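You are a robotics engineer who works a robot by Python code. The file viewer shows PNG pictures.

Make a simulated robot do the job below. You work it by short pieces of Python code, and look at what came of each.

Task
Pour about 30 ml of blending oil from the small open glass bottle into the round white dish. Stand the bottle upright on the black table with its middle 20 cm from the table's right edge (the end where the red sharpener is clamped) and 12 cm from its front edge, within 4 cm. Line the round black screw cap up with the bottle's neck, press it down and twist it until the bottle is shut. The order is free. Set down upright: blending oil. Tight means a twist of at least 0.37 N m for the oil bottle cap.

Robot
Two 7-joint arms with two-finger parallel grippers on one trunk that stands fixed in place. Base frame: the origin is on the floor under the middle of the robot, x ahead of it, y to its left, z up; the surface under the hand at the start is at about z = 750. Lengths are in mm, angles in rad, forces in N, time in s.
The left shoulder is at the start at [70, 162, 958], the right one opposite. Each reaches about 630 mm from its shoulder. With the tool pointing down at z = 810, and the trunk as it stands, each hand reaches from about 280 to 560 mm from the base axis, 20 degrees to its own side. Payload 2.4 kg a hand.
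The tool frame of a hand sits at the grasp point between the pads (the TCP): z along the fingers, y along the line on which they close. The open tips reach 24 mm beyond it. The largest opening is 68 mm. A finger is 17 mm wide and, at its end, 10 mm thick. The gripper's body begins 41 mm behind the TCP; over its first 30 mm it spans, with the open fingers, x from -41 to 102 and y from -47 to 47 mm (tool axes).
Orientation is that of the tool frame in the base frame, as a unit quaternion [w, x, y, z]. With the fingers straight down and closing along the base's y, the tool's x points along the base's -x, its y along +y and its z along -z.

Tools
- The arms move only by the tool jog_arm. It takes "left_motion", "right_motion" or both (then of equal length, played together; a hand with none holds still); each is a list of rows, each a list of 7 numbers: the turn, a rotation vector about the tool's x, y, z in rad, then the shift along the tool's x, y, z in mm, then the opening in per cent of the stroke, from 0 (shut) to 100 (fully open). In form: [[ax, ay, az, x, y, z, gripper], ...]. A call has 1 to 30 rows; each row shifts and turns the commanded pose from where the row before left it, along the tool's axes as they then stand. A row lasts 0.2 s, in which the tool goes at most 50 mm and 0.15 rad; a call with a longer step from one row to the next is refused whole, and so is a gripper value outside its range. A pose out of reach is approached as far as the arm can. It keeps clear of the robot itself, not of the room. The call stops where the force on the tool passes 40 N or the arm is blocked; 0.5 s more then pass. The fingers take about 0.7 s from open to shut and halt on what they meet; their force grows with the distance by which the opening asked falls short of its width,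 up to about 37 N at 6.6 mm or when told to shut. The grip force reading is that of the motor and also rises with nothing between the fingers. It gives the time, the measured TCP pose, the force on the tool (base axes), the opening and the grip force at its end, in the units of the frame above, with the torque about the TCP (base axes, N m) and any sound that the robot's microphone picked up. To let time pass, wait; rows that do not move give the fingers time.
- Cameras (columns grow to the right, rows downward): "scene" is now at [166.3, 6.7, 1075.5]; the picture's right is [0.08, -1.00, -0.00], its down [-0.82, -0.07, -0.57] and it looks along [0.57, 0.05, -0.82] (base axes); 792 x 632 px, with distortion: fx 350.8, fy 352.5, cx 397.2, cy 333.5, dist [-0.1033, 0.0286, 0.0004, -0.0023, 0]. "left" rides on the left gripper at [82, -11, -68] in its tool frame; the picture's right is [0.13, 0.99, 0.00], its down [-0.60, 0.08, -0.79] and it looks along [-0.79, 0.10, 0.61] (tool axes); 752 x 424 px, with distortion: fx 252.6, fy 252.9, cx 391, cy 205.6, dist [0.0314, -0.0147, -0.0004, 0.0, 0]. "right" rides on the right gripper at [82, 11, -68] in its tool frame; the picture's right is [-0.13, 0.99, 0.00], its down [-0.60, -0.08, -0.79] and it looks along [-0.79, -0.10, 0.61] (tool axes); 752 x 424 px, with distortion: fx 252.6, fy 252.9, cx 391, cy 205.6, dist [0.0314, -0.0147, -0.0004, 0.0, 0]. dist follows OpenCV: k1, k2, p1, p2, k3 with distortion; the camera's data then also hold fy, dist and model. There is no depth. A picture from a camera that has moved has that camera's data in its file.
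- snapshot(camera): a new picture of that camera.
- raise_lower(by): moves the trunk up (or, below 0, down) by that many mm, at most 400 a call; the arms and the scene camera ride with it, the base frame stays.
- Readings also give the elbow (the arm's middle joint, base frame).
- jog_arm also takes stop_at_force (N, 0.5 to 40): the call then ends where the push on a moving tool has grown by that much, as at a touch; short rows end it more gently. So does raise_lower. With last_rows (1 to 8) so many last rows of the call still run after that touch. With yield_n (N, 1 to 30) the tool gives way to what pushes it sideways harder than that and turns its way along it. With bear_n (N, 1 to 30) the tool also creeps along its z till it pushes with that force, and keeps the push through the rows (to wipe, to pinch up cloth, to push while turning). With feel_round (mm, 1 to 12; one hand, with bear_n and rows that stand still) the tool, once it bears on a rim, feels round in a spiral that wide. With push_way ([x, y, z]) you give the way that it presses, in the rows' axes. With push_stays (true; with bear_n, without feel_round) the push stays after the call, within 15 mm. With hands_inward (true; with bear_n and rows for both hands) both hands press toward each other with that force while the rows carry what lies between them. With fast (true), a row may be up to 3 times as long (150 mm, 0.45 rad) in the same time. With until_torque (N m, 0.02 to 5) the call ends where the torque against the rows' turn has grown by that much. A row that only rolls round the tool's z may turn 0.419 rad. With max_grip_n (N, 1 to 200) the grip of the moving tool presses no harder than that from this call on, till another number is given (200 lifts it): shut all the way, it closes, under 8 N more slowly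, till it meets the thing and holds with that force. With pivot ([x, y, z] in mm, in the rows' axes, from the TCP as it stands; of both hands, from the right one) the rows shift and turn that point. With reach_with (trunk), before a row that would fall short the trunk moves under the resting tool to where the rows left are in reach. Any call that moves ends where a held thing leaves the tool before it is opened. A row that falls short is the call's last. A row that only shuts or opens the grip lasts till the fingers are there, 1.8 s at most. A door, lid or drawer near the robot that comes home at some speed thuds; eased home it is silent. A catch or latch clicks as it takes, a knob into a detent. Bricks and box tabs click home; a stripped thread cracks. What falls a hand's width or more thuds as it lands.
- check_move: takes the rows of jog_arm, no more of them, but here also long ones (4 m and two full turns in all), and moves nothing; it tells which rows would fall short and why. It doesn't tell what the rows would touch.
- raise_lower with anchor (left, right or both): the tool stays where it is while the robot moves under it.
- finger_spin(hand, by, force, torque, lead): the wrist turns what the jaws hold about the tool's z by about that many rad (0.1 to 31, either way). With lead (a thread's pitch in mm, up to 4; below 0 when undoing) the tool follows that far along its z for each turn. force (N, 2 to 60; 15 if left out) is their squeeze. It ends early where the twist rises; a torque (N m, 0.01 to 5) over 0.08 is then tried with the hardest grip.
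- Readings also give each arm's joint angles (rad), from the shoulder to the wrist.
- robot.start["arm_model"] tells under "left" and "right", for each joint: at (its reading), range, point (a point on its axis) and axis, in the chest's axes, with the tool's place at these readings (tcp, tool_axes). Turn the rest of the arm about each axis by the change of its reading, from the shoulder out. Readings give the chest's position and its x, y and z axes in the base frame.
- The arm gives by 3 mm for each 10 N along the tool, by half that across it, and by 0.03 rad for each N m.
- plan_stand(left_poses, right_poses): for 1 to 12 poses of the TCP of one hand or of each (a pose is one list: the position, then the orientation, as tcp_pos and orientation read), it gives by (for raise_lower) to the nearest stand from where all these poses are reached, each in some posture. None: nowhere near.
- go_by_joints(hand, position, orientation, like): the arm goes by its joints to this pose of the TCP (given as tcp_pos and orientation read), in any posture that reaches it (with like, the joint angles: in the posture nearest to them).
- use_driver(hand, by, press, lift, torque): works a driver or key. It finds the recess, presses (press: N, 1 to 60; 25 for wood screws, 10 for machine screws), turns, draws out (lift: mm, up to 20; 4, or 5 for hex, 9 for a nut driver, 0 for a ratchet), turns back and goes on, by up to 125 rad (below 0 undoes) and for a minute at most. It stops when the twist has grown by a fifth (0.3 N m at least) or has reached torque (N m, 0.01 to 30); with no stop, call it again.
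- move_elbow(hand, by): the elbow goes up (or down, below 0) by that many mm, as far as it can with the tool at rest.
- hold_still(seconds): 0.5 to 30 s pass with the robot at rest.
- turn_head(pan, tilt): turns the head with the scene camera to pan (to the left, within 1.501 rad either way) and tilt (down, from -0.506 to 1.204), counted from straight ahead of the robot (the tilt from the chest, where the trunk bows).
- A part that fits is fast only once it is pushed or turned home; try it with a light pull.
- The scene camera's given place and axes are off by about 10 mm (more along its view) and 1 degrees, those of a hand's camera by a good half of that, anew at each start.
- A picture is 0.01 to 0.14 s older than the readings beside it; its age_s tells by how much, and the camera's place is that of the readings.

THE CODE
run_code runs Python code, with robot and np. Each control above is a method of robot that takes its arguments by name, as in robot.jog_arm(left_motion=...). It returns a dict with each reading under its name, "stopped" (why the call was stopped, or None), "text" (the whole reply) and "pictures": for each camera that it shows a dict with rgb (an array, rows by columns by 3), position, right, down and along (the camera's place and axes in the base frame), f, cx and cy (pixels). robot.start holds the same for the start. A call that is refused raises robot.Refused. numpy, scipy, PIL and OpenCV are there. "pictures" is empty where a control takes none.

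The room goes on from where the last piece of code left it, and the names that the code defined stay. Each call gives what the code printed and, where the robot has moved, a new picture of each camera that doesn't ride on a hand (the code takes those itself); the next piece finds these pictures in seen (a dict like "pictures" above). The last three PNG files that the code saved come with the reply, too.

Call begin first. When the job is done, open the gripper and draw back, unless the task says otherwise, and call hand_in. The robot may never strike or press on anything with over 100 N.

Request:
begin()

```text
The code runs in /workdir/runs/start0.
clock: 0.0
left_tcp_pos: [433.0, 131.5, 1020.1]
left_orientation: [-0.001, 0.0, 1.0, 0.0]
left_force: [0.1, 0.5, 0.0]
left_ft_torque: [-0.01, -0.01, -0.01]
left_grip_width: 68.1
left_grasp_force: 0.0
left_joint angles: [2.372, 0.422, -1.611, 1.033, 1.951, -2.012, 0.686]
left_elbow: [257.9, 238.7, 1085.1]
right_tcp_pos: [416.3, -175.3, 1085.3]
right_orientation: [0.002, 0.0, 1.0, 0.001]
right_force: [-0.9, -0.3, 0.1]
right_ft_torque: [0.01, 0.01, 0.01]
right_grip_width: 68.2
right_grasp_force: 0.1
right_joint angles: [2.737, 0.264, -2.396, 0.696, -0.651, 2.005, -2.896]
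right_elbow: [221.8, -205.1, 1139.3]
trunk travel left (down, up): [-175.0, 674.0]
chest position: [56.4, -0.1, 962.2]
chest axes: [[0.9774, -0.0002, -0.2114], [0.0002, 1.0, 0.0], [0.2114, -0.0001, 0.9774]]
head pan, tilt: [0.084, 0.96]
at 0 s; pictures: scene
```

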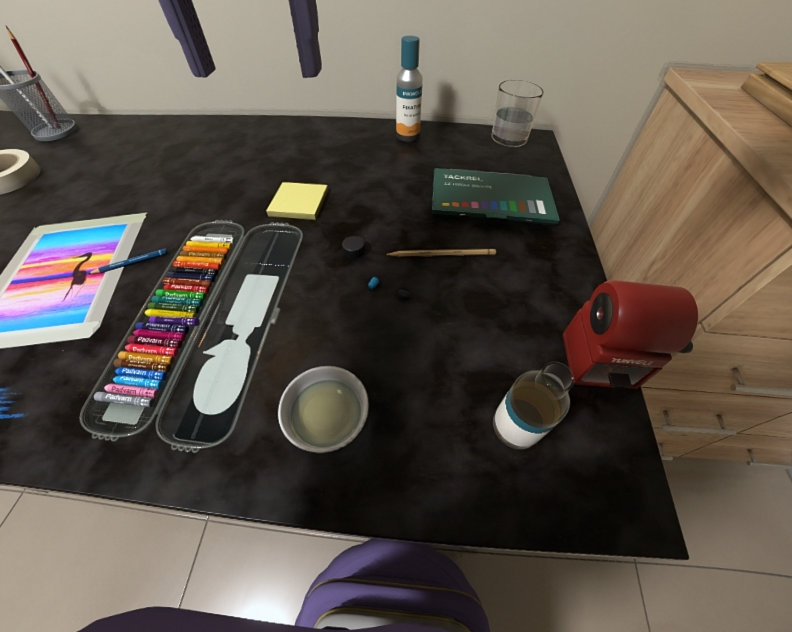

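```python
import json, cv2
from PIL import Image
print({k:v for k,v in robot.start.items() if k not in('pictures','text')})
p=robot.start['pictures']['scene']
print({k:v for k,v in p.items() if k!='rgb'})
Image.fromarray(p['rgb']).resize((1584,1264),Image.LANCZOS).save('s.png')
for c in ['left','right']:
    r=robot.snapshot(camera=c)
    print({k:v for k,v in r['pictures'][c].items() if k!='rgb'})
    Image.fromarray(r['pictures'][c]['rgb']).save(c+'.png')
```

```text
{'stopped': None, 'clock': 0.0, 'left_tcp_pos': [433.0, 131.5, 1020.1], 'left_orientation': [-0.001, 0.0, 1.0, 0.0], 'left_force': [0.1, 0.5, 0.0], 'left_ft_torque': [-0.01, -0.01, -0.01], 'left_grip_width': 68.1, 'left_grasp_force': 0.0, 'left_joint angles': [2.372, 0.422, -1.611, 1.033, 1.951, -2.012, 0.686], 'left_elbow': [257.9, 238.7, 1085.1], 'right_tcp_pos': [416.3, -175.3, 1085.3], 'right_orientation': [0.002, 0.0, 1.0, 0.001], 'right_force': [-0.9, -0.3, 0.1], 'right_ft_torque': [0.01, 0.01, 0.01], 'right_grip_width': 68.2, 'right_grasp_force': 0.1, 'right_joint angles': [2.737, 0.264, -2.396, 0.696, -0.651, 2.005, -2.896], 'right_elbow': [221.8, -205.1, 1139.3], 'trunk travel left (down, up)': [-175.0, 674.0], 'chest position': [56.4, -0.1, 962.2], 'chest axes': [[0.9774, -0.0002, -0.2114], [0.0002, 1.0, 0.0], [0.2114, -0.0001, 0.9774]], 'head pan, tilt': [0.084, 0.96], 'arm_model': {'left': {'at': [2.37208, 0.42237, -1.61059, 1.03358, 1.95075, -2.01167, 0.68609], 'range': [[-1.15192, 2.96706], [-0.40143, 2.56563], [-2.56563, 2.56563], [0.03491, 2.51327], [-2.86234, 2.86234], [-2.00713, 2.00713], [-3.00197, 3.00197]], 'point': [[14.0, 101.1, -0.6], [14.0, 162.3, -0.6], [59.2, 191.7, 46.7], [173.0, 236.4, 164.1], [224.7, 217.4, 215.5], [313.4, 131.3, 300.8], [325.3, 131.3, 247.1]], 'axis': [[0.0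, -1.0, 0.0], [-0.7226, 0.0, 0.6912], [-0.6305, -0.4099, -0.6591], [0.7108, 0.0363, -0.7025], [-0.5905, 0.5733, -0.5679], [-0.6185, -0.7736, -0.1378], [-0.2169, -0.0006, 0.9762]], 'slides': [False, False, False, False, False, False, False], 'tcp': [349.4, 131.4, 138.7], 'tool_axes': [[-0.9762, 0.0001, -0.2169], [0.0, 1.0, 0.0006], [0.2169, 0.0006, -0.9762]]}, 'right': {'at': [2.73633, 0.26302, -2.39669, 0.69691, -0.65014, 2.00538, -2.89498], 'range': [[-1.15192, 2.96706], [-0.40143, 2.56563], [-2.56563, 2.56563], [0.03491, 2.51327], [-2.86234, 2.86234], [-2.00713, 2.00713], [-3.00197, 3.00197]], 'point': [[14.0, -101.1, -0.6], [14.0, -162.2, -0.6], [40.9, -180.9, 63.3], [123.3, -207.2, 209.1], [168.7, -209.1, 269.1], [283.8, -176.0, 359.7], [295.8, -176.0, 306.0]], 'axis': [[0.0, -1.0, 0.0], [0.9215, 0.0, -0.3884], [0.3751, -0.2599, 0.8898], [-0.5505, 0.7098, 0.4394], [0.7663, 0.2209, 0.6033], [-0.2377, 0.9699, -0.0532], [0.2187, 0.0001, -0.9758]], 'slides': [False, False, False, False, False, False, False], 'tcp': [320.1, -176.0, 197.7], 'tool_axes': [[-0.9758, 0.0006, -0.2187], [0.0006, 1.0, 0.0003], [0.2187, 0.0001, -0.9758]]}}}
{'position': array([ 166.3,    6.7, 1075.5]), 'right': array([ 8.310e-02, -9.965e-01, -5.000e-04]), 'down': array([-0.8197, -0.068 , -0.5688]), 'along': array([ 0.5668,  0.0477, -0.8225]), 'f': 350.8, 'cx': 397.2, 'cy': 333.5, 'fy': 352.5, 'dist': array([-0.1033,  0.0286,  0.0004, -0.0023,  0.    ]), 'model': 'radial', 'age_s': 0.123}
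{'position': array([ 351.5,  118.6, 1087. ]), 'right': array([-0.1299,  0.9916,  0.0018]), 'down': array([0.6035, 0.0776, 0.7935]), 'along': array([ 0.7867,  0.1041, -0.6086]), 'f': 252.6, 'cx': 391.0, 'cy': 205.6, 'fy': 252.9, 'dist': array([ 0.0314, -0.0147, -0.0004,  0.    ,  0.    ]), 'model': 'radial', 'age_s': 0.099}
{'position': array([ 335. , -165.9, 1152.8]), 'right': array([ 1.302e-01,  9.915e-01, -4.000e-04]), 'down': array([ 0.6026, -0.0789,  0.7941]), 'along': array([ 0.7873, -0.1036, -0.6078]), 'f': 252.6, 'cx': 391.0, 'cy': 205.6, 'fy': 252.9, 'dist': array([ 0.0314, -0.0147, -0.0004,  0.    ,  0.    ]), 'model': 'radial', 'age_s': 0.121}
at 0 s; pictures: s.png, left.png, right.png
```

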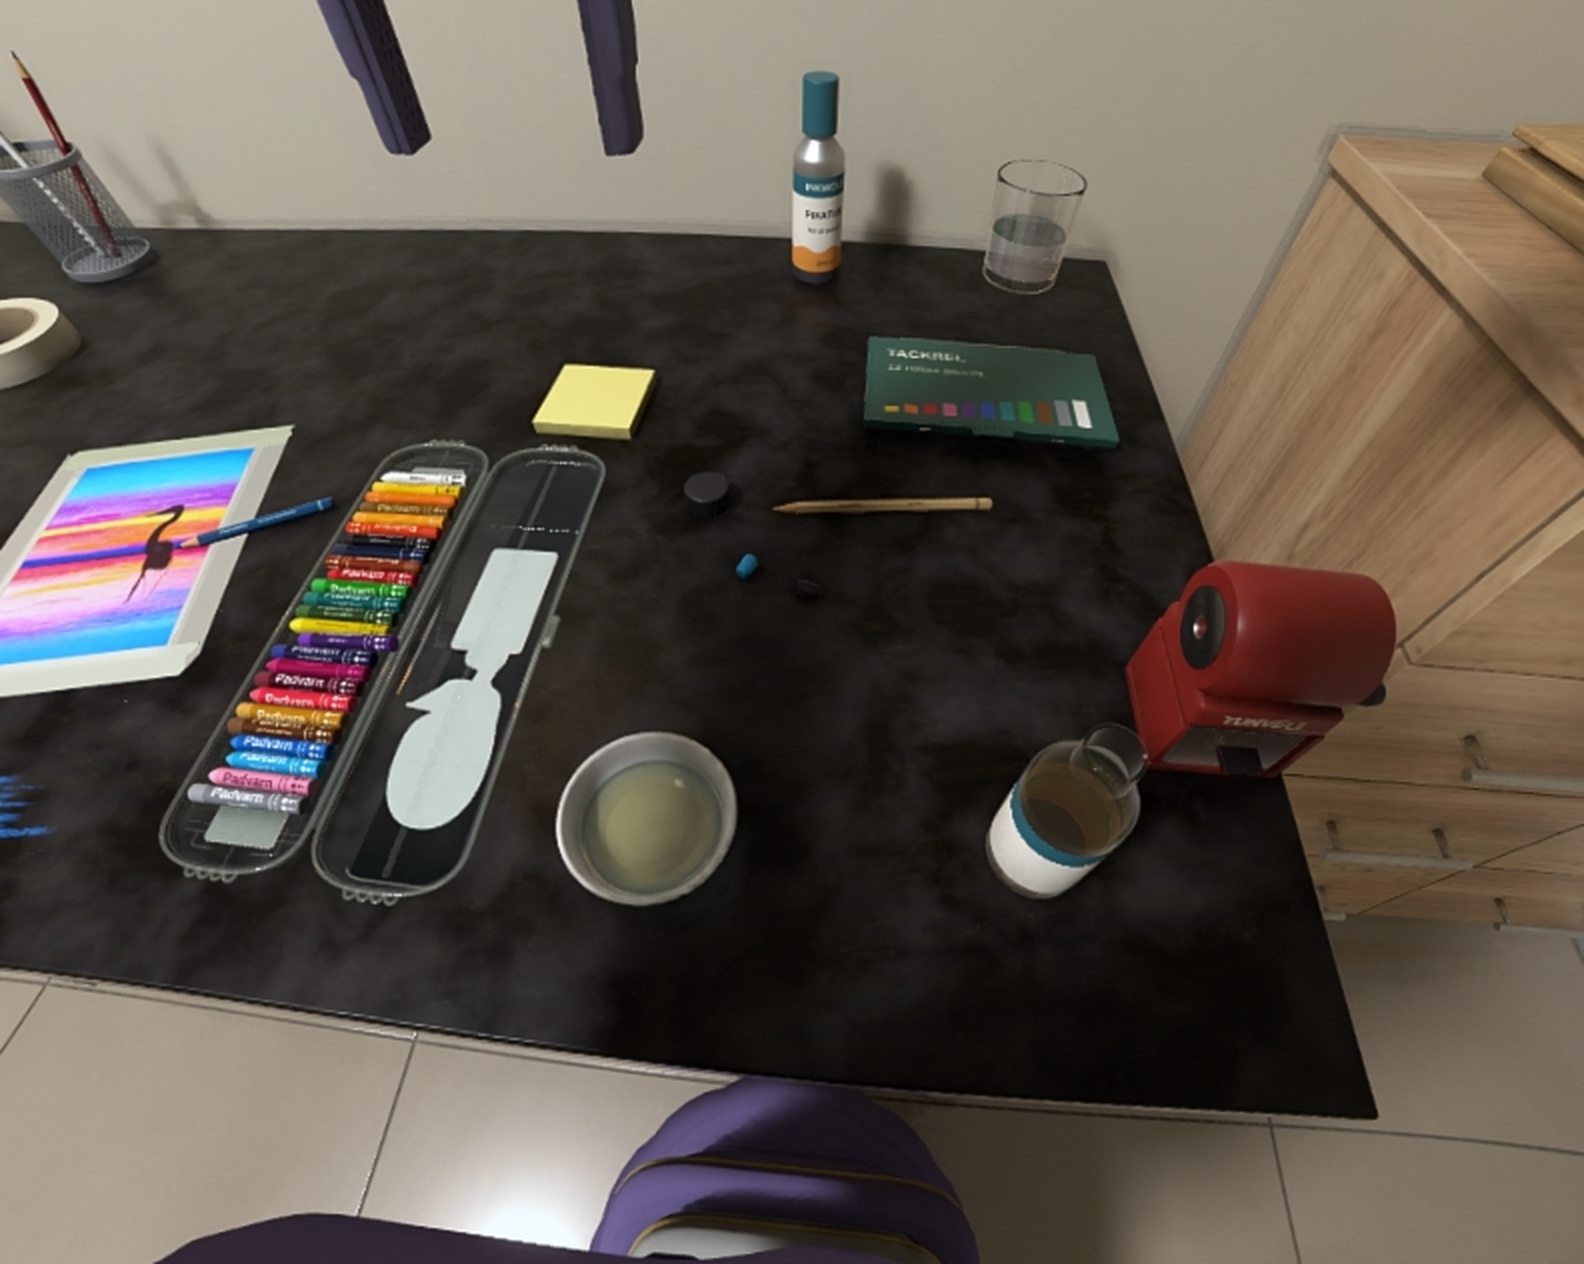

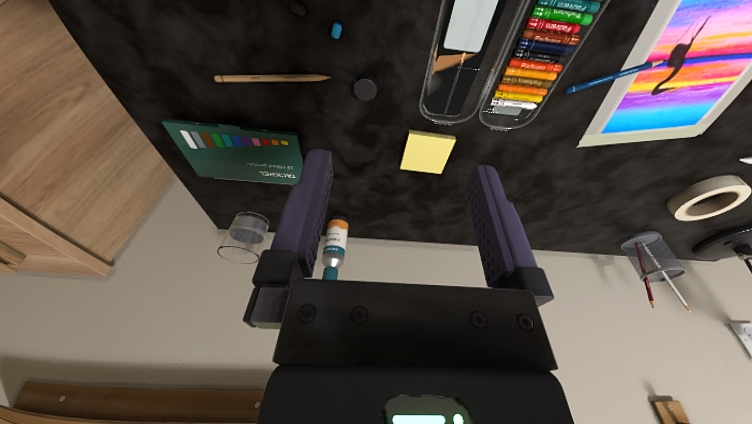

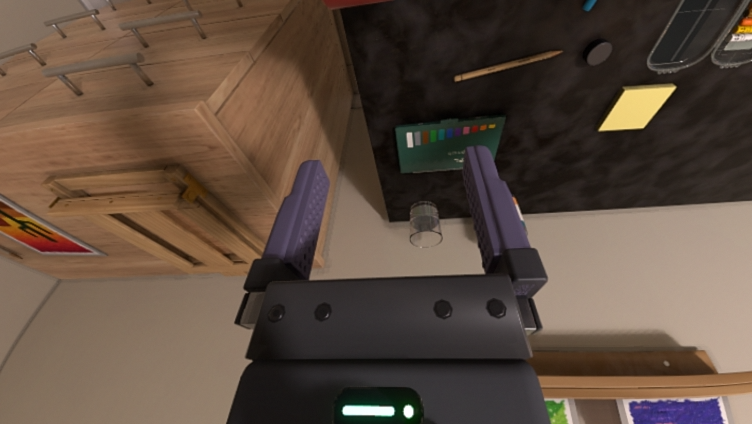

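```python
from scipy.spatial.transform import Rotation as Rot
np.set_printoptions(precision=3,suppress=True)
def Kd(p):
    return np.array([[p['f'],0,p['cx']],[0,p.get('fy',p['f']),p['cy']],[0,0,1.]]),np.array(p['dist'],float)
def Rc(p): return np.array([p['right'],p['down'],p['along']]).T
def ray(p,u,v):
    K,d=Kd(p)
    q=cv2.undistortPointsIter(np.array([[[u,v]]],float),K,d,None,None,(3,100,1e-9))[0,0]
    r=Rc(p)@np.array([q[0],q[1],1.]); return r/np.linalg.norm(r)
def onz(p,u,v,z=750):
    r=ray(p,u,v); o=np.array(p['position']); return o+r*(z-o[2])/r[2]
def proj(p,X):
    K,d=Kd(p); X=np.atleast_2d(np.array(X,float))
    Xc=(X-np.array(p['position']))@Rc(p)
    return cv2.projectPoints(Xc,np.zeros(3),np.zeros(3),K,d)[0][:,0]
def tri(obs):
    A=np.zeros((3,3));b=np.zeros(3)
    for p,u,v in obs:
        r=ray(p,u,v);M=np.eye(3)-np.outer(r,r);A+=M;b+=M@np.array(p['position'])
    X=np.linalg.solve(A,b)
    return X,[proj(p,X)[0]-[u,v] for p,u,v in obs]
def crop(p,x0,y0,x1,y1,s,name,gam=1.0,grid=True):
    im=p['rgb'] if isinstance(p,dict) else p
    im=im[y0:y1,x0:x1]
    if gam!=1: im=(255*(im/255.)**gam).astype(np.uint8)
    im=cv2.resize(im,None,fx=s,fy=s,interpolation=cv2.INTER_CUBIC)
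    im=np.ascontiguousarray(im)
    if grid:
        st=10 if s>=5 else 20 if s>=3 else 50
        for x in range((x0//st+1)*st,x1,st):
            X=int((x-x0+.5)*s); cv2.line(im,(X,0),(X,8),(255,255,0),1); cv2.putText(im,str(x),(X-12,20),0,0.38,(255,255,0),1)
        for y in range((y0//st+1)*st,y1,st):
            Y=int((y-y0+.5)*s); cv2.line(im,(0,Y),(8,Y),(255,255,0),1); cv2.putText(im,str(y),(10,Y+4),0,0.38,(255,255,0),1)
    Image.fromarray(im).save(name)
    return im
p0=robot.start['pictures']['scene']
for n,(u,v) in dict(fr=(689,558),br=(552,130),f1=(0,484),f2=(300,531),r1=(640,388),dish=(324,410),cap=(353,249),bot=(519,425),b1=(100,114)).items():
    print(n,onz(p0,u,v))
crop(p0,470,330,610,470,7,'a.png',0.7)
crop(p0,260,345,390,470,7,'b.png')
crop(p0,320,220,430,310,8,'c.png',0.6)
```

```text
fr [ 184.843 -237.141  750.   ]
br [ 923.251 -251.28   750.   ]
f1 [190.651 380.113 750.   ]
f2 [185.053  89.627 750.   ]
r1 [ 341.961 -239.496  750.   ]
dish [293.504  89.981 750.   ]
cap [524.636  97.166 750.   ]
bot [ 293.077 -101.659  750.   ]
b1 [948.614 761.855 750.   ]
at 0 s; pictures: a.png, b.png, c.png
```

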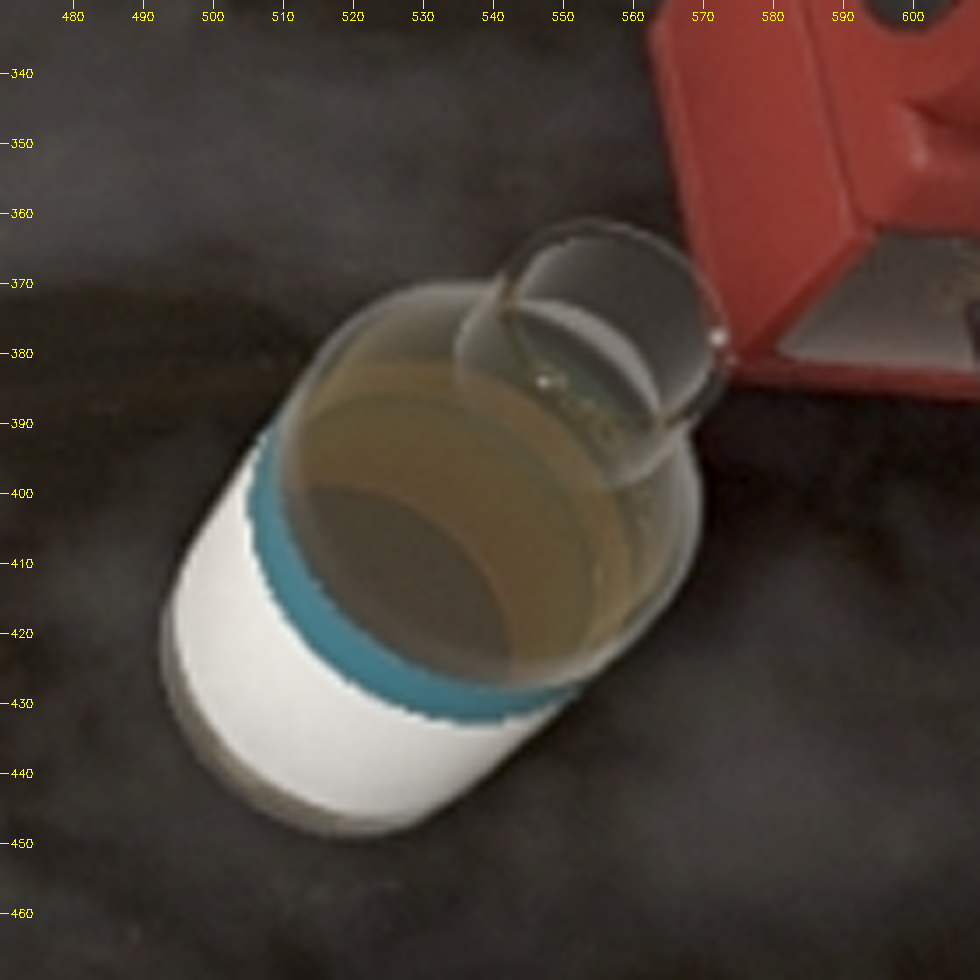

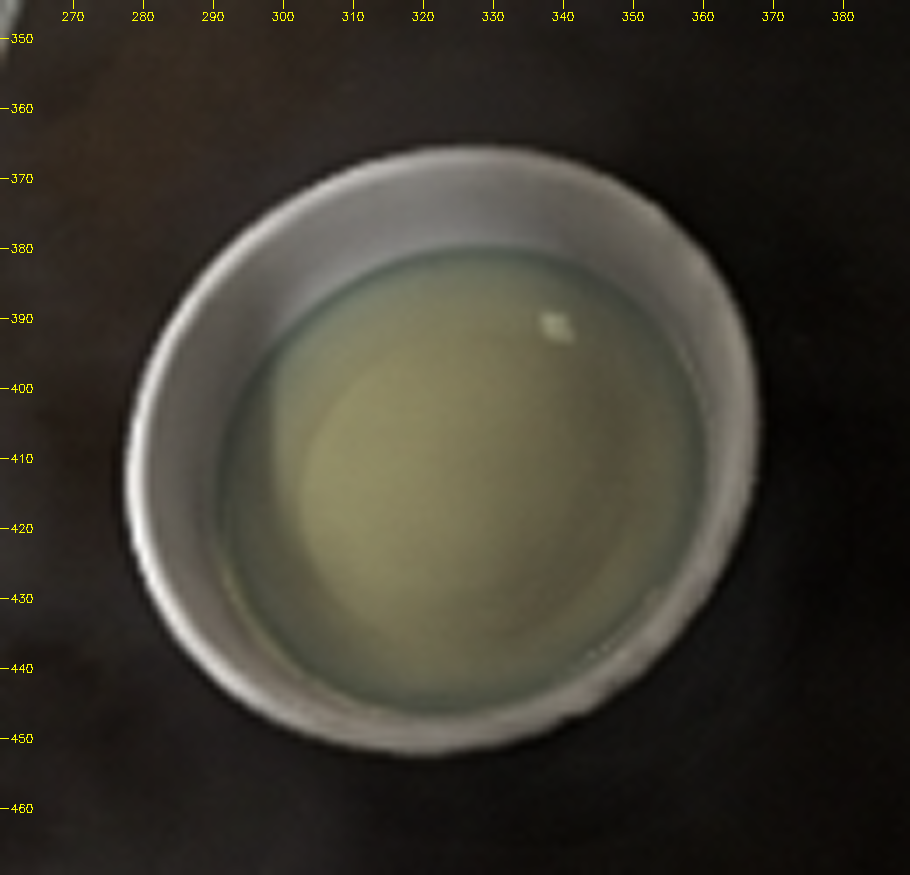

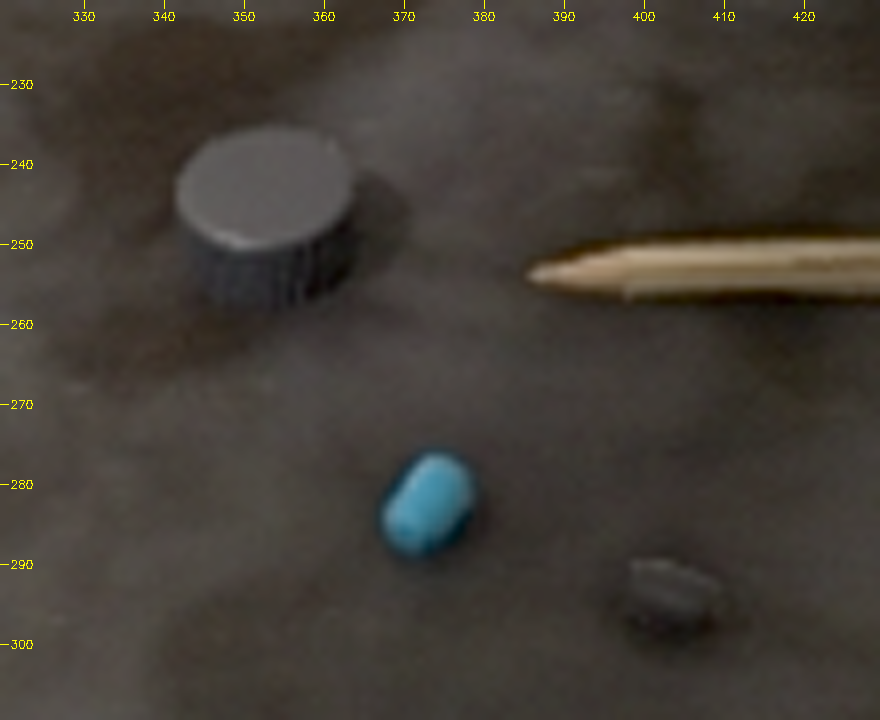

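```python
from scipy.optimize import least_squares
def circ(c,r,n=180):
    a=np.linspace(0,2*np.pi,n); return np.c_[c[0]+r*np.cos(a),c[1]+r*np.sin(a),np.full(n,c[2])]
def fitc(p,pts,z):
    P=np.array([onz(p,u,v,z)[:2] for u,v in pts])
    f=lambda q: np.hypot(*(P-q[:2]).T)-q[2]
    r=least_squares(f,[*P.mean(0),20]); return r.x, np.abs(r.fun).max()
bot=[(492.5,421),(494,431),(500,440),(510,446.5),(521,449),(530,447)]
print('bottom',fitc(p0,bot,752))
rim=[(554,361),(544,365),(540.5,373),(545,384),(561,392.5),(571,388),(574,380),(569,368),(562,363)]
for z in (830,840,850,860): print(z,fitc(p0,rim,z))
lab=[(509,392),(509,402),(513,412),(521,421),(531,426.5),(541,428),(551,427)]
for z in (800,810,820): print('label',z,fitc(p0,lab,z))
dr=[(277.5,413),(283,390),(300,372.5),(328,365.3),(355,375),(368,402),(362,428),(343,446),(320,452.5),(295,446),(281,429)]
for z in (770,780,790): print('dish',z,fitc(p0,dr,z))
cp=[(341.5,243.5),(345,238),(354,235.3),(361,238),(363.8,242.5),(360,247.5),(351,250.5),(344,248)]
print('cap',fitc(p0,cp,765))
for n,(u,v) in dict(s1=(573,384),s2=(637,387),s3=(565,335)).items(): print(n,onz(p0,u,v))
```

```text
bottom (array([292.607, -98.72 ,  23.761]), np.float64(0.27164287845825896))
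830 (array([ 304.833, -110.907,   13.833]), np.float64(0.4803105497982667))
840 (array([ 299.19 , -106.116,   13.269]), np.float64(0.4607459658925386))
850 (array([ 293.547, -101.326,   12.706]), np.float64(0.44118138186611766))
860 (array([287.904, -96.535,  12.142]), np.float64(0.4216167978514278))
label 800 (array([ 296.119, -102.489,   24.3  ]), np.float64(0.3328193657126519))
label 810 (array([291.407, -98.526,  23.418]), np.float64(0.32073880798961696))
label 820 (array([286.695, -94.563,  22.536]), np.float64(0.30865825027914795))
dish 770 (array([289.747,  86.812,  43.093]), np.float64(0.9076527311229583))
dish 780 (array([285.706,  84.19 ,  41.683]), np.float64(0.8779423302844194))
dish 790 (array([281.665,  81.568,  40.272]), np.float64(0.848231930982557))
cap (array([520.146,  95.605,  14.6  ]), np.float64(0.484942347592229))
s1 [ 341.796 -164.801  750.   ]
s2 [ 342.944 -236.38   750.   ]
s3 [ 404.611 -167.776  750.   ]
at 0 s; pictures: none, as the robot has not moved
```

```python
AM=robot.start['arm_model']
S=dict(robot.start)
def upd(r):
    S.update({k:v for k,v in r.items() if k not in('pictures',)}); return r
def q2R(q): return Rot.from_quat([q[1],q[2],q[3],q[0]]).as_matrix()
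def R2q(R):
    q=Rot.from_matrix(R).as_quat(); return [float(q[3]),float(q[0]),float(q[1]),float(q[2])]
def pose(h): return np.array(S[h+'_tcp_pos'],float),q2R(S[h+'_orientation'])
def fk(h,q,chest=None,full=False):
    m=AM[h]; R=np.eye(3); t=np.zeros(3); pts=[]
    for i in range(7):
        a=np.array(m['axis'][i]);a=a/np.linalg.norm(a);p=np.array(m['point'][i])
        pts.append(R@p+t)
        Ri=Rot.from_rotvec(a*(q[i]-m['at'][i])).as_matrix()
        t=t+R@(p-Ri@p); R=R@Ri
    P=R@np.array(m['tcp'])+t; T=R@np.array(m['tool_axes']).T
    cp,cA=chest if chest else (np.array(S['chest position']),np.array(S['chest axes']).T)
    if full: return cp+cA@P,cA@T,[cp+cA@x for x in pts]
    return cp+cA@P,cA@T
def ik(h,P,R,q0,chest=None,w=0.5):
    lo,hi=np.array(AM[h]['range']).T; q0=np.clip(q0,lo+1e-3,hi-1e-3)
    def f(q):
        p,T=fk(h,q,chest); return np.r_[p-P,200*Rot.from_matrix(T.T@R).as_rotvec(),w*(q-q0)]
    r=least_squares(f,q0,bounds=(lo,hi),max_nfev=60); return r.x,np.linalg.norm(r.fun[:6])
for h in('left','right'): print(fk(h,S[h+'_joint angles']))
def Rside(psi,phi):
    psi,phi=np.radians([psi,phi])
    z=np.array([np.cos(psi)*np.cos(phi),np.sin(psi)*np.cos(phi),-np.sin(phi)])
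    x=np.array([np.cos(psi)*np.sin(phi),np.sin(psi)*np.sin(phi),np.cos(phi)])
    return np.array([x,np.cross(z,x),z]).T
rng=np.random.default_rng(0)
lo,hi=np.array(AM['right']['range']).T
for psi,phi in[(45,15),(60,15),(30,15)]:
    print(psi,phi,robot.plan_stand(right_poses=[[293,-99,795]+R2q(Rside(psi,phi))]).get('text'))
    for k in range(6):
        q,e=ik('right',np.array([293,-99,795]),Rside(psi,phi),lo+(hi-lo)*rng.uniform(.2,.8,7))
        if e<2: print('  ',q,fk('right',q,full=True)[2][3])
for i in range(3):
    r=upd(robot.hold_still(seconds=5)); print(r['left_force'],r['right_force'],r['right_ft_torque'])
print(r['text'])
```

```text
(array([ 427.25 ,  131.215, 1023.834]), array([[-1.   ,  0.   ,  0.005],
       [ 0.   ,  1.   ,  0.001],
       [-0.005,  0.001, -1.   ]]))
(array([ 411.056, -176.526, 1088.172]), array([[-1.   ,  0.001,  0.01 ],
       [ 0.001,  1.   ,  0.001],
       [-0.01 ,  0.001, -1.   ]]))
45 15 by: 100.0
60 15 by: 0.0
   [-0.229  1.403 -0.195  2.471 -0.762  0.088 -1.441] [  74.301 -397.392  907.057]
   [-0.257  1.375 -0.156  2.471 -0.967  0.111 -1.243] [  70.597 -396.25   901.942]
   [-0.183  1.434 -0.256  2.471 -0.396  0.069 -1.799] [  78.54  -398.449  912.728]
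   [-0.044  1.48  -0.416  2.47   0.375  0.069 -2.559] [  85.194 -399.63   921.362]
   [ 0.663  1.529 -1.151  2.471 -2.147 -0.115 -0.022] [  94.507 -400.378  932.916]
   [-0.292  1.311 -0.092  2.471 -1.211  0.172 -1.014] [  62.343 -392.933  890.095]
30 15 by: 100.0
[-0.2, -0.4, -0.7] [-0.1, 0.6, -0.4] [0.02, -0.01, 0.01]
[-0.5, -0.2, 0.3] [0.6, -0.4, 0.0] [0.0, -0.04, 0.0]
[0.9, -0.2, -0.4] [0.0, 0.7, 0.2] [-0.03, 0.0, -0.01]
clock: 15.0
left_tcp_pos: [433.0, 131.4, 1019.9]
left_orientation: [-0.002, 0.0, 1.0, 0.0]
left_force: [0.9, -0.2, -0.4]
left_mean force: [0.01, 0.03, -0.04]
left_ft_torque: [0.01, -0.04, -0.01]
left_grip_width: 68.1
left_grasp_force: 0.0
left_joint angles: [2.372, 0.421, -1.611, 1.031, 1.951, -2.012, 0.686]
left_elbow: [257.9, 238.7, 1085.1]
right_tcp_pos: [416.8, -175.6, 1085.3]
right_orientation: [0.001, 0.0, 1.0, 0.001]
right_force: [0.0, 0.7, 0.2]
right_mean force: [0.01, -0.08, -0.02]
right_ft_torque: [-0.03, 0.0, -0.01]
right_grip_width: 68.2
right_grasp_force: 0.0
right_joint angles: [2.733, 0.262, -2.396, 0.689, -0.651, 2.009, -2.899]
right_elbow: [221.9, -208.3, 1140.8]
trunk travel left (down, up): [-175.0, 675.0]
chest position: [56.4, -0.1, 962.2]
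chest axes: [[0.9774, 0.0, -0.2114], [0.0, 1.0, 0.0], [0.2114, 0.0, 0.9774]]
head pan, tilt: [0.084, 0.96]
at 15 s; pictures: scene
```

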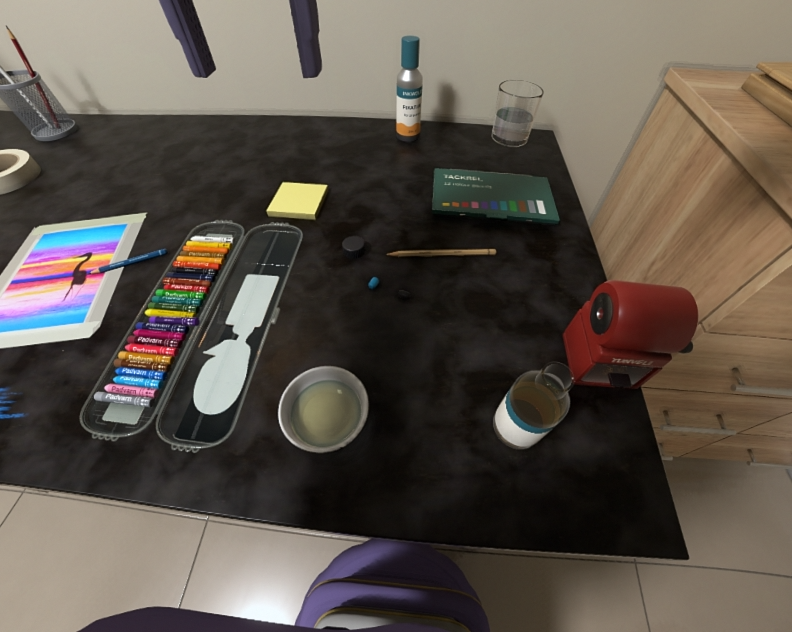

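```python
r=upd(robot.raise_lower(by=100)); print(r['text'])
p1=robot.snapshot(camera='scene')['pictures']['scene']
print({k:v for k,v in p1.items() if k!='rgb'})
for psi,phi in[(45,0),(45,10),(55,0),(55,10),(60,5)]:
    R=Rside(psi,phi)
    P=np.array([293,-99,797.]); d=np.array([np.cos(np.radians(psi)),np.sin(np.radians(psi)),0])
    L=[list(P-70*d)+R2q(R),list(P)+R2q(R),[305,-38,797]+R2q(R),list(np.array([286,84,820])-60*d)+R2q(Rside(psi,phi+90))]
    print(psi,phi,[robot.plan_stand(right_poses=[[float(x) for x in l]]).get('text') for l in L])
```

```text
clock: 16.7
left_tcp_pos: [434.9, 130.9, 1120.5]
left_orientation: [0.0, 0.0, 1.0, 0.001]
left_force: [-0.8, -0.8, 0.2]
left_ft_torque: [0.01, -0.01, -0.03]
left_grip_width: 68.1
left_grasp_force: 0.1
left_joint angles: [2.281, 0.335, -1.648, 0.846, 1.916, -2.009, 0.567]
left_elbow: [248.8, 215.4, 1185.3]
right_tcp_pos: [402.6, -176.4, 1199.3]
right_orientation: [0.021, 0.0, 1.0, 0.002]
right_force: [-0.6, 1.4, 0.0]
right_ft_torque: [0.02, -0.03, 0.0]
right_grip_width: 68.2
right_grasp_force: 0.0
right_joint angles: [2.672, 0.187, -2.557, 0.569, -0.527, 2.016, -2.988]
right_elbow: [205.9, -192.7, 1243.5]
trunk travel left (down, up): [-275.0, 575.0]
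chest position: [38.8, 1.1, 1061.9]
chest axes: [[0.9907, 0.0, -0.1364], [0.0, 1.0, 0.0], [0.1364, 0.0, 0.9907]]
head pan, tilt: [0.084, 0.96]
the right hand was carried 15.0 mm aside
{'position': array([ 141.6,    6.7, 1176.8]), 'right': array([ 0.083, -0.997, -0.001]), 'down': array([-0.82 , -0.068, -0.569]), 'along': array([ 0.567,  0.048, -0.822]), 'f': 350.8, 'cx': 397.2, 'cy': 333.5, 'fy': 352.5, 'dist': array([-0.103,  0.029,  0.   , -0.002,  0.   ]), 'model': 'radial', 'age_s': 0.111}
45 0 ['by: 0.0', 'by: 0.0', 'by: 0.0', 'by: 0.0']
45 10 ['by: 0.0', 'by: 0.0', 'by: 0.0', 'by: 0.0']
55 0 ['by: 0.0', 'by: 0.0', 'by: 0.0', 'by: 0.0']
55 10 ['by: 0.0', 'by: 0.0', 'by: 0.0', 'by: 0.0']
60 5 ['by: 0.0', 'by: 0.0', 'by: 0.0', 'by: 0.0']
at 17 s; pictures: scene
```

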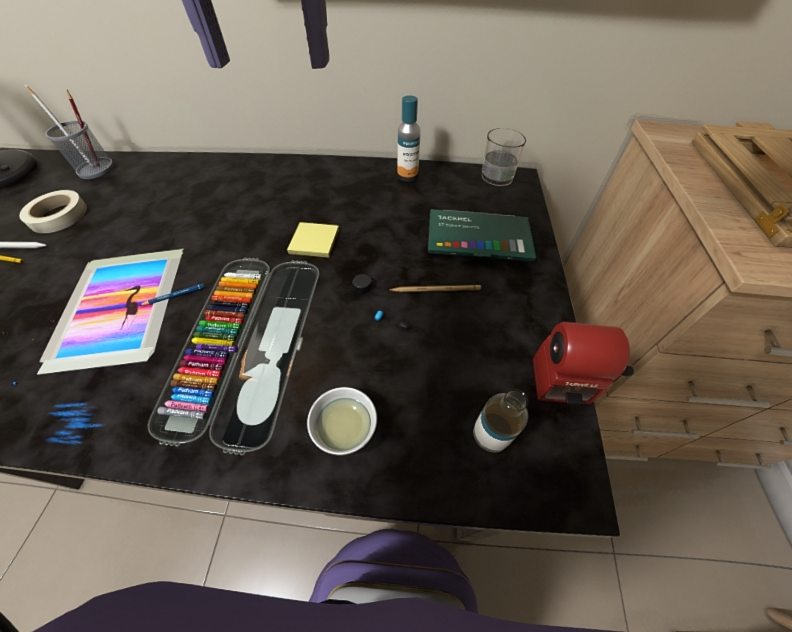

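```python
r=upd(robot.turn_head(pan=-1.0,tilt=0.9)); pR=r['pictures']['scene'] if r['pictures'] else robot.snapshot(camera='scene')['pictures']['scene']
Image.fromarray(pR['rgb']).save('a.png')
r=upd(robot.turn_head(pan=1.0,tilt=0.9)); pL=r['pictures']['scene'] if r['pictures'] else robot.snapshot(camera='scene')['pictures']['scene']
Image.fromarray(pL['rgb']).save('b.png')
r=upd(robot.turn_head(pan=0,tilt=1.15))
for psi,phi in[(50,5)]:
    d=np.array([np.cos(np.radians(psi)),np.sin(np.radians(psi)),0])
    for P,R in[(np.array([293,-99,797])-70*d,Rside(psi,phi)),(np.array([293,-99,797]),Rside(psi,phi)),(np.array([305,-38,797]),Rside(psi,phi)),(np.array([286,84,820])-60*d,Rside(psi,phi+90))]:
        print(P)
        for k in range(8):
            q,e=ik('right',P,R,lo+(hi-lo)*rng.uniform(.2,.8,7))
            if e<2: print('  ',q,fk('right',q,full=True)[2][3])
```

```text
[ 248.005 -152.623  797.   ]
   [ 0.973  1.349 -2.131  2.023 -2.097 -0.892 -0.335] [  98.485 -389.697  999.578]
   [-0.621  0.613  0.116  2.023 -0.793  0.716 -1.944] [ -61.    -301.445  899.915]
   [-0.544  0.296  0.313  2.024 -1.156  1.006 -1.687] [ -69.677 -238.857  866.976]
   [-0.616  0.583  0.135  2.023  2.306 -0.74   1.231] [ -62.991 -295.878  896.579]
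   [-0.547  0.303  0.309  2.024 -1.15   0.999 -1.691] [ -69.767 -240.245  867.599]
   [ 0.581  1.377 -1.688  2.023 -2.191 -0.816 -0.27 ] [  80.673 -391.013  993.774]
[293 -99 797]
   [-0.366  0.433 -0.026  2.021 -1.231  0.664 -1.606] [ -28.213 -261.072  855.765]
   [-0.346  0.158  0.164  2.021 -1.46   0.952 -1.514] [ -32.789 -203.121  838.213]
   [-0.012  1.061 -0.78   2.021 -2.554 -0.354  0.017] [  51.958 -361.034  925.287]
   [-0.054  1.038 -0.722  2.021 -2.651 -0.337  0.1  ] [  46.721 -358.574  921.804]
   [ 0.183  1.131 -1.033  2.021 -2.27  -0.435 -0.218] [  72.15  -368.093  938.081]
   [-0.359  0.536 -0.103  2.02   2.034 -0.562  1.459] [ -21.93  -281.21   864.434]
   [-0.316  0.018  0.262  2.02   1.591 -1.105  1.638] [ -28.068 -172.448  832.831]
[305 -38 797]
   [ 0.444  0.955 -1.303  2.027  1.415  0.399  2.363] [ 108.034 -341.833  910.511]
   [-0.116  0.649 -0.539  2.028  2.115 -0.182  1.398] [  25.677 -295.079  861.209]
   [ 0.588  0.97  -1.479  2.028 -1.653 -0.487 -0.805] [ 123.81  -343.766  919.913]
   [-0.03   0.744 -0.675  2.028 -0.259  0.104 -2.449] [  42.64  -311.175  871.452]
   [-0.187  0.535 -0.409  2.028 -1.318  0.31  -1.521] [   9.371 -274.148  851.281]
   [ 0.748  0.969 -1.675  2.028 -1.592 -0.584 -0.814] [ 141.002 -343.687  930.06 ]
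[247.433  38.037 820.   ]
   [ 1.582  0.13  -1.777  1.946 -1.691  1.459  0.961] [ 290.453 -166.829 1025.719]
at 22 s; pictures: scene, a.png, b.png
```

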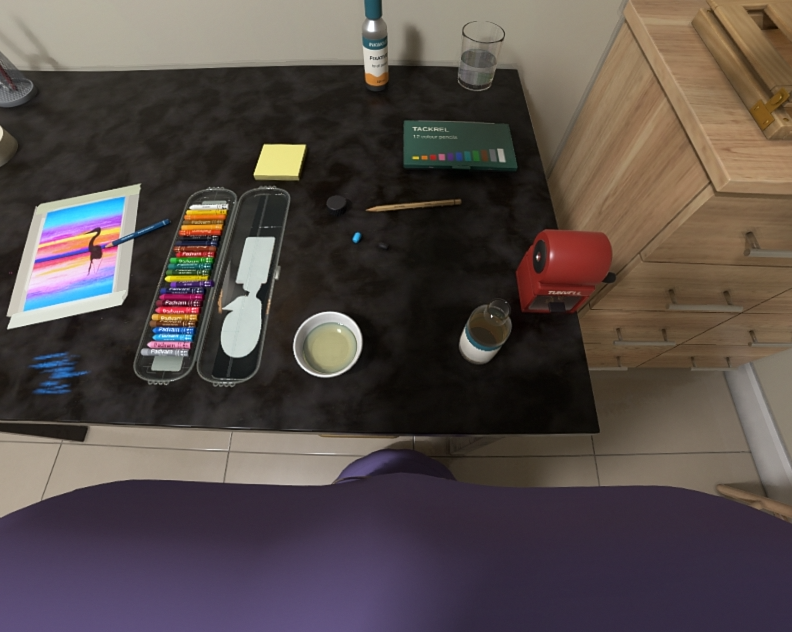

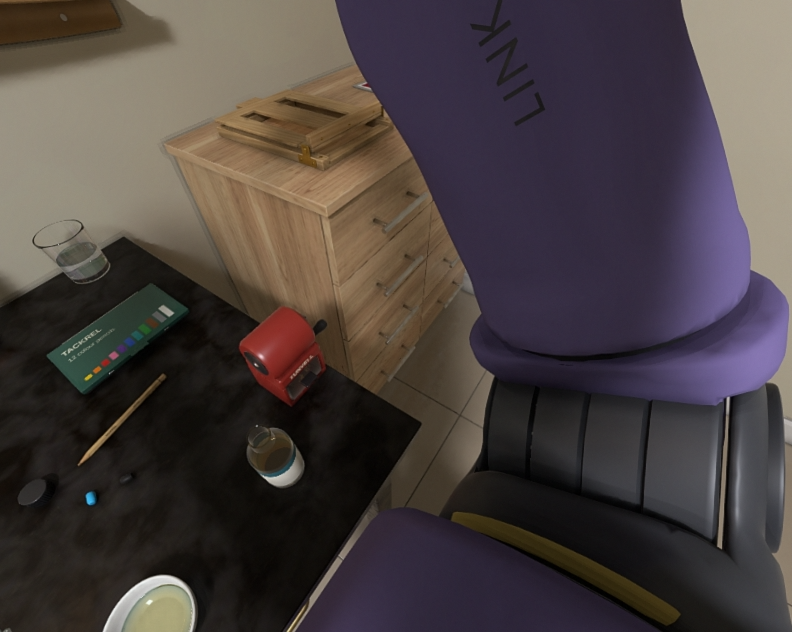

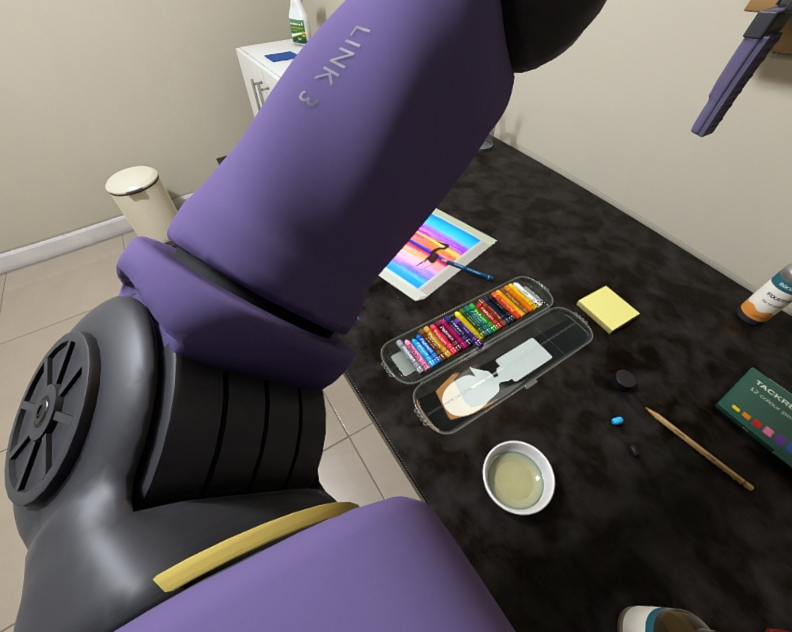

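```python
p2=seen['scene']
R=Rside(50,5); P=np.array([320,-190,1010.])
q,e=ik('right',P,R,np.array([0.58,1.38,-1.69,2.02,-2.19,-0.82,-0.27])); print(q,e,fk('right',q,full=True)[2][3])
q0=np.array(S['right_joint angles'])
for t in np.linspace(0,1,6):
    a=fk('right',q0+(q-q0)*t,full=True); print(a[0],a[2][3],a[2][5])
```

```text
[ 0.56   1.98  -0.858  2.348 -2.27  -0.556  0.596] 0.004632891013191345 [  35.761 -388.626 1136.672]
[ 395.785 -174.755 1202.483] [ 204.063 -191.421 1243.796] [ 387.526 -175.476 1368.289]
[ 474.36  -212.085 1015.65 ] [ 244.051 -267.434 1158.733] [ 463.275 -237.005 1179.408]
[ 485.342 -231.781  889.04 ] [ 219.464 -333.771 1073.019] [ 432.894 -282.282 1038.236]
[ 466.785 -269.91   868.29 ] [ 145.788 -381.266 1032.003] [ 353.501 -324.756  976.545]
[ 415.94  -281.856  937.912] [  67.794 -401.414 1058.651] [ 269.749 -344.958  984.89 ]
[ 319.999 -190.    1009.998] [  35.761 -388.626 1136.672] [ 213.694 -316.687 1024.522]
at 22 s; pictures: none, as the robot has not moved
```

```python
from scipy.spatial.transform import Slerp
GR={'left':100,'right':100}
def rows_to(P0,R0,way,g,step=25,astep=0.1):
    rows=[]
    for P1,R1 in way:
        P1=np.array(P1,float)
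        rv=Rot.from_matrix(R0.T@R1).as_rotvec()
        n=int(max(1,np.ceil(np.linalg.norm(P1-P0)/step),np.ceil(np.linalg.norm(rv)/astep)))
        Rc_=R0.copy()
        for i in range(n):
            d=Rc_.T@((P1-P0)/n)
            rows.append([float(x) for x in (*(rv/n),*d,g)])
            Rc_=Rc_@Rot.from_rotvec(rv/n).as_matrix()
        P0,R0=P1,R1
    return rows
def brief(h,r=None):
    P,R=pose(h)
    print(h,'t',S['clock'],'P',P,'z',R[:,2],'x',R[:,0],'F',S[h+'_force'],'T',S[h+'_ft_torque'],'w',S[h+'_grip_width'],S[h+'_grasp_force'],'\n   q',S[h+'_joint angles'],'elb',S[h+'_elbow'],'stopped',S['stopped'])
    if r is not None:
        ex=[l for l in r['text'].split('\n') if not l.startswith(('left_','right_','clock','trunk travel','chest','head pan'))]
        if ex: print('   ',ex)
def chk(h,way,**k):
    rows=rows_to(*pose(h),way,GR[h],**k); print(len(rows),robot.check_move(**{h+'_motion':rows[:30]})['text'])
def go(h,way,step=25,astep=0.1,g=None,quiet=False,**k):
    if g is not None: GR[h]=g
    rows=rows_to(*pose(h),way,GR[h],step,astep)
    for i in range(0,len(rows),30):
        r=upd(robot.jog_arm(**{h+'_motion':rows[i:i+30]},**k))
        if r['stopped']: break
    if not quiet or r['stopped']: brief(h,r)
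    return r
def snap(c,name=None):
    p=robot.snapshot(camera=c)['pictures'][c]
    if name: Image.fromarray(p['rgb']).save(name)
    return p
way=[([380,-150,1120],Rside(180,90)),([340,-130,1040],Rside(50,90))]
chk('right',way,step=30,astep=0.14)
chk('right',way+[([330,-130,980],Rside(50,5))],step=50,astep=0.149)
```

```text
20 every row is in reach
28 right hand would fall short: row 28 (row 28: joint 4 at its end (1 is at the shoulder); short by 4.0 mm and 0.087 rad; another posture of the arm reaches the last pose; with reach_with the robot looks for a place from which the rows are in reach)
at 22 s; pictures: scene
```

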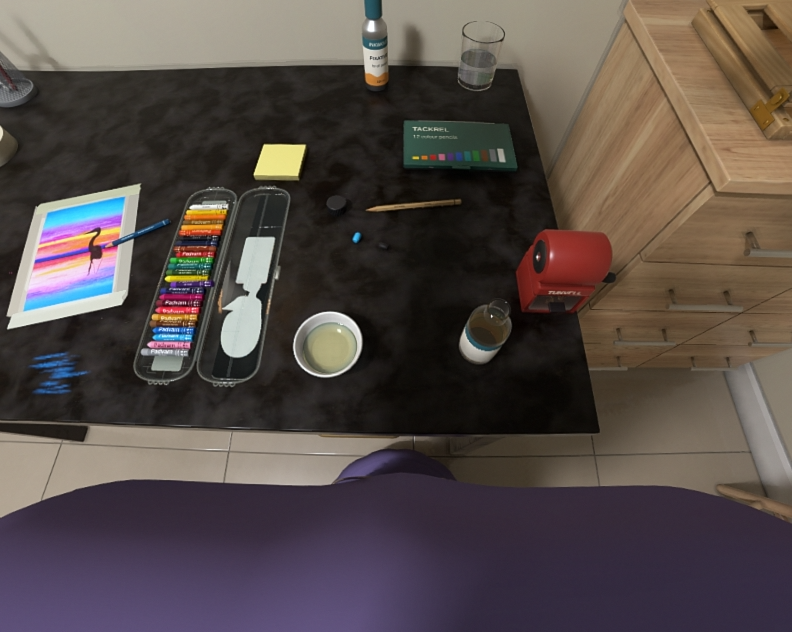

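```python
go('right',way,step=30,astep=0.14)
pr0=snap('right','a.png')
go('right',[([320,-120,950],Rside(50,35))])
pr1=snap('right','b.png')
```

```text
right t 27.6 P [ 338.4 -129.9 1039. ] z [ 0.001 -0.006 -1.   ] x [ 0.642  0.767 -0.004] F [0.3, 0.5, 0.5] T [0.03, 0.0, 0.01] w 68.2 0.1 
   q [2.581, 0.698, -2.089, 1.862, -0.937, 1.511, 0.096] elb [188.4, -299.9, 1203.5] stopped None
    ["right joints allow a turn about the tool's z of: [3.142, -3.316]"]
right t 30.0 P [ 321.1 -122.1  956.4] z [ 0.5    0.594 -0.63 ] x [0.407 0.48  0.777] F [0.5, 1.1, -0.1] T [0.0, 0.04, 0.01] w 68.2 0.0 
   q [2.346, 1.452, -2.234, 2.529, -1.791, 0.627, 0.312] elb [98.6, -397.0, 1076.6] stopped None
    ['right hand out of reach, approached as far as the arm can: row 10 (row 10: joint 4 at its end (1 is at the shoulder); short by 8.0 mm and 0.07 rad)', "right joints allow a turn about the tool's z of: [2.618, -3.316]"]
at 30 s; pictures: scene, a.png, b.png
```

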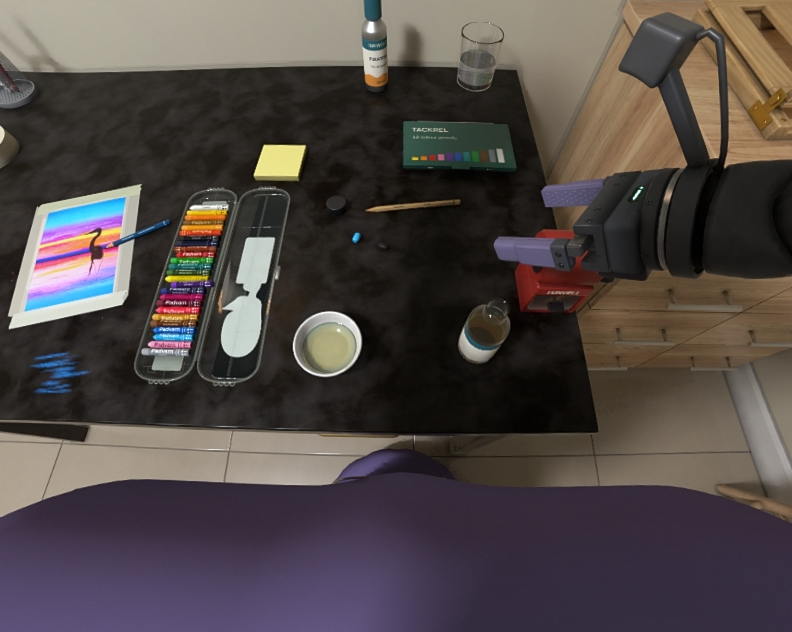

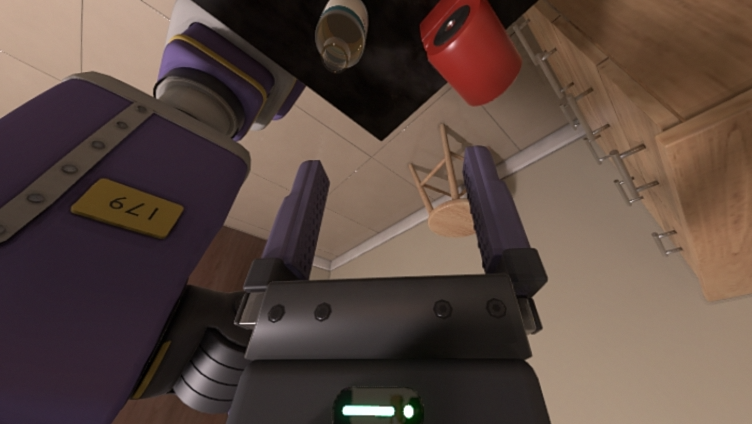

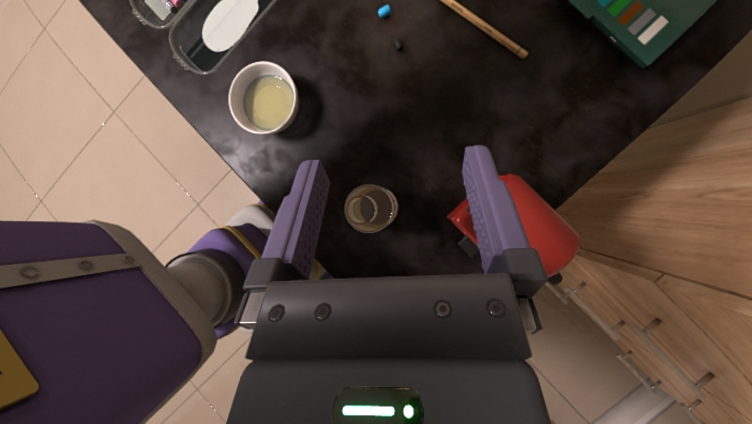

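```python
way=[([300,-160,915],Rside(50,22)),([240,-162,850],Rside(50,10))]
chk('right',way)
```

```text
7 every row is in reach
at 30 s; pictures: scene
```

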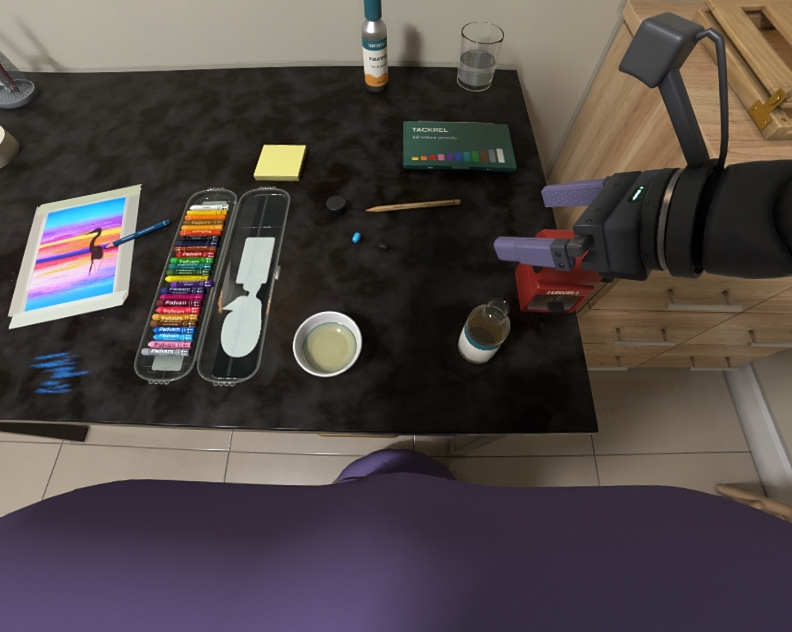

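```python
go('right',way[:1],step=15,astep=0.06)
pr2=snap('right','a.png')
go('right',way[1:],step=15,astep=0.06)
pr3=snap('right','b.png')
```

```text
right t 32.0 P [ 302.5 -160.7  914.7] z [ 0.592  0.714 -0.374] x [0.239 0.287 0.927] F [0.1, -1.1, -0.1] T [-0.03, -0.02, 0.0] w 68.2 0.1 
   q [2.046, 1.81, -2.337, 2.449, -1.241, 0.239, -0.77] elb [22.5, -399.1, 1033.7] stopped None
    ["right joints allow a turn about the tool's z of: [6.283, -2.443]"]
right t 33.9 P [ 248.8 -162.9  861.3] z [ 0.632  0.747 -0.208] x [0.134 0.158 0.978] F [-0.2, 0.6, 0.3] T [-0.02, 0.05, -0.03] w 68.2 0.0 
   q [1.754, 1.815, -2.573, 2.368, 0.641, 0.386, -3.028] elb [7.3, -400.0, 1035.5] stopped None
    ['right hand out of reach, approached as far as the arm can: row 6 (row 6: joint 3, 7 at its end (1 is at the shoulder); short by 16.0 mm and 0.035 rad)', "right joints allow a turn about the tool's z of: [6.283, 0.0]"]
at 34 s; pictures: scene, a.png, b.png
```

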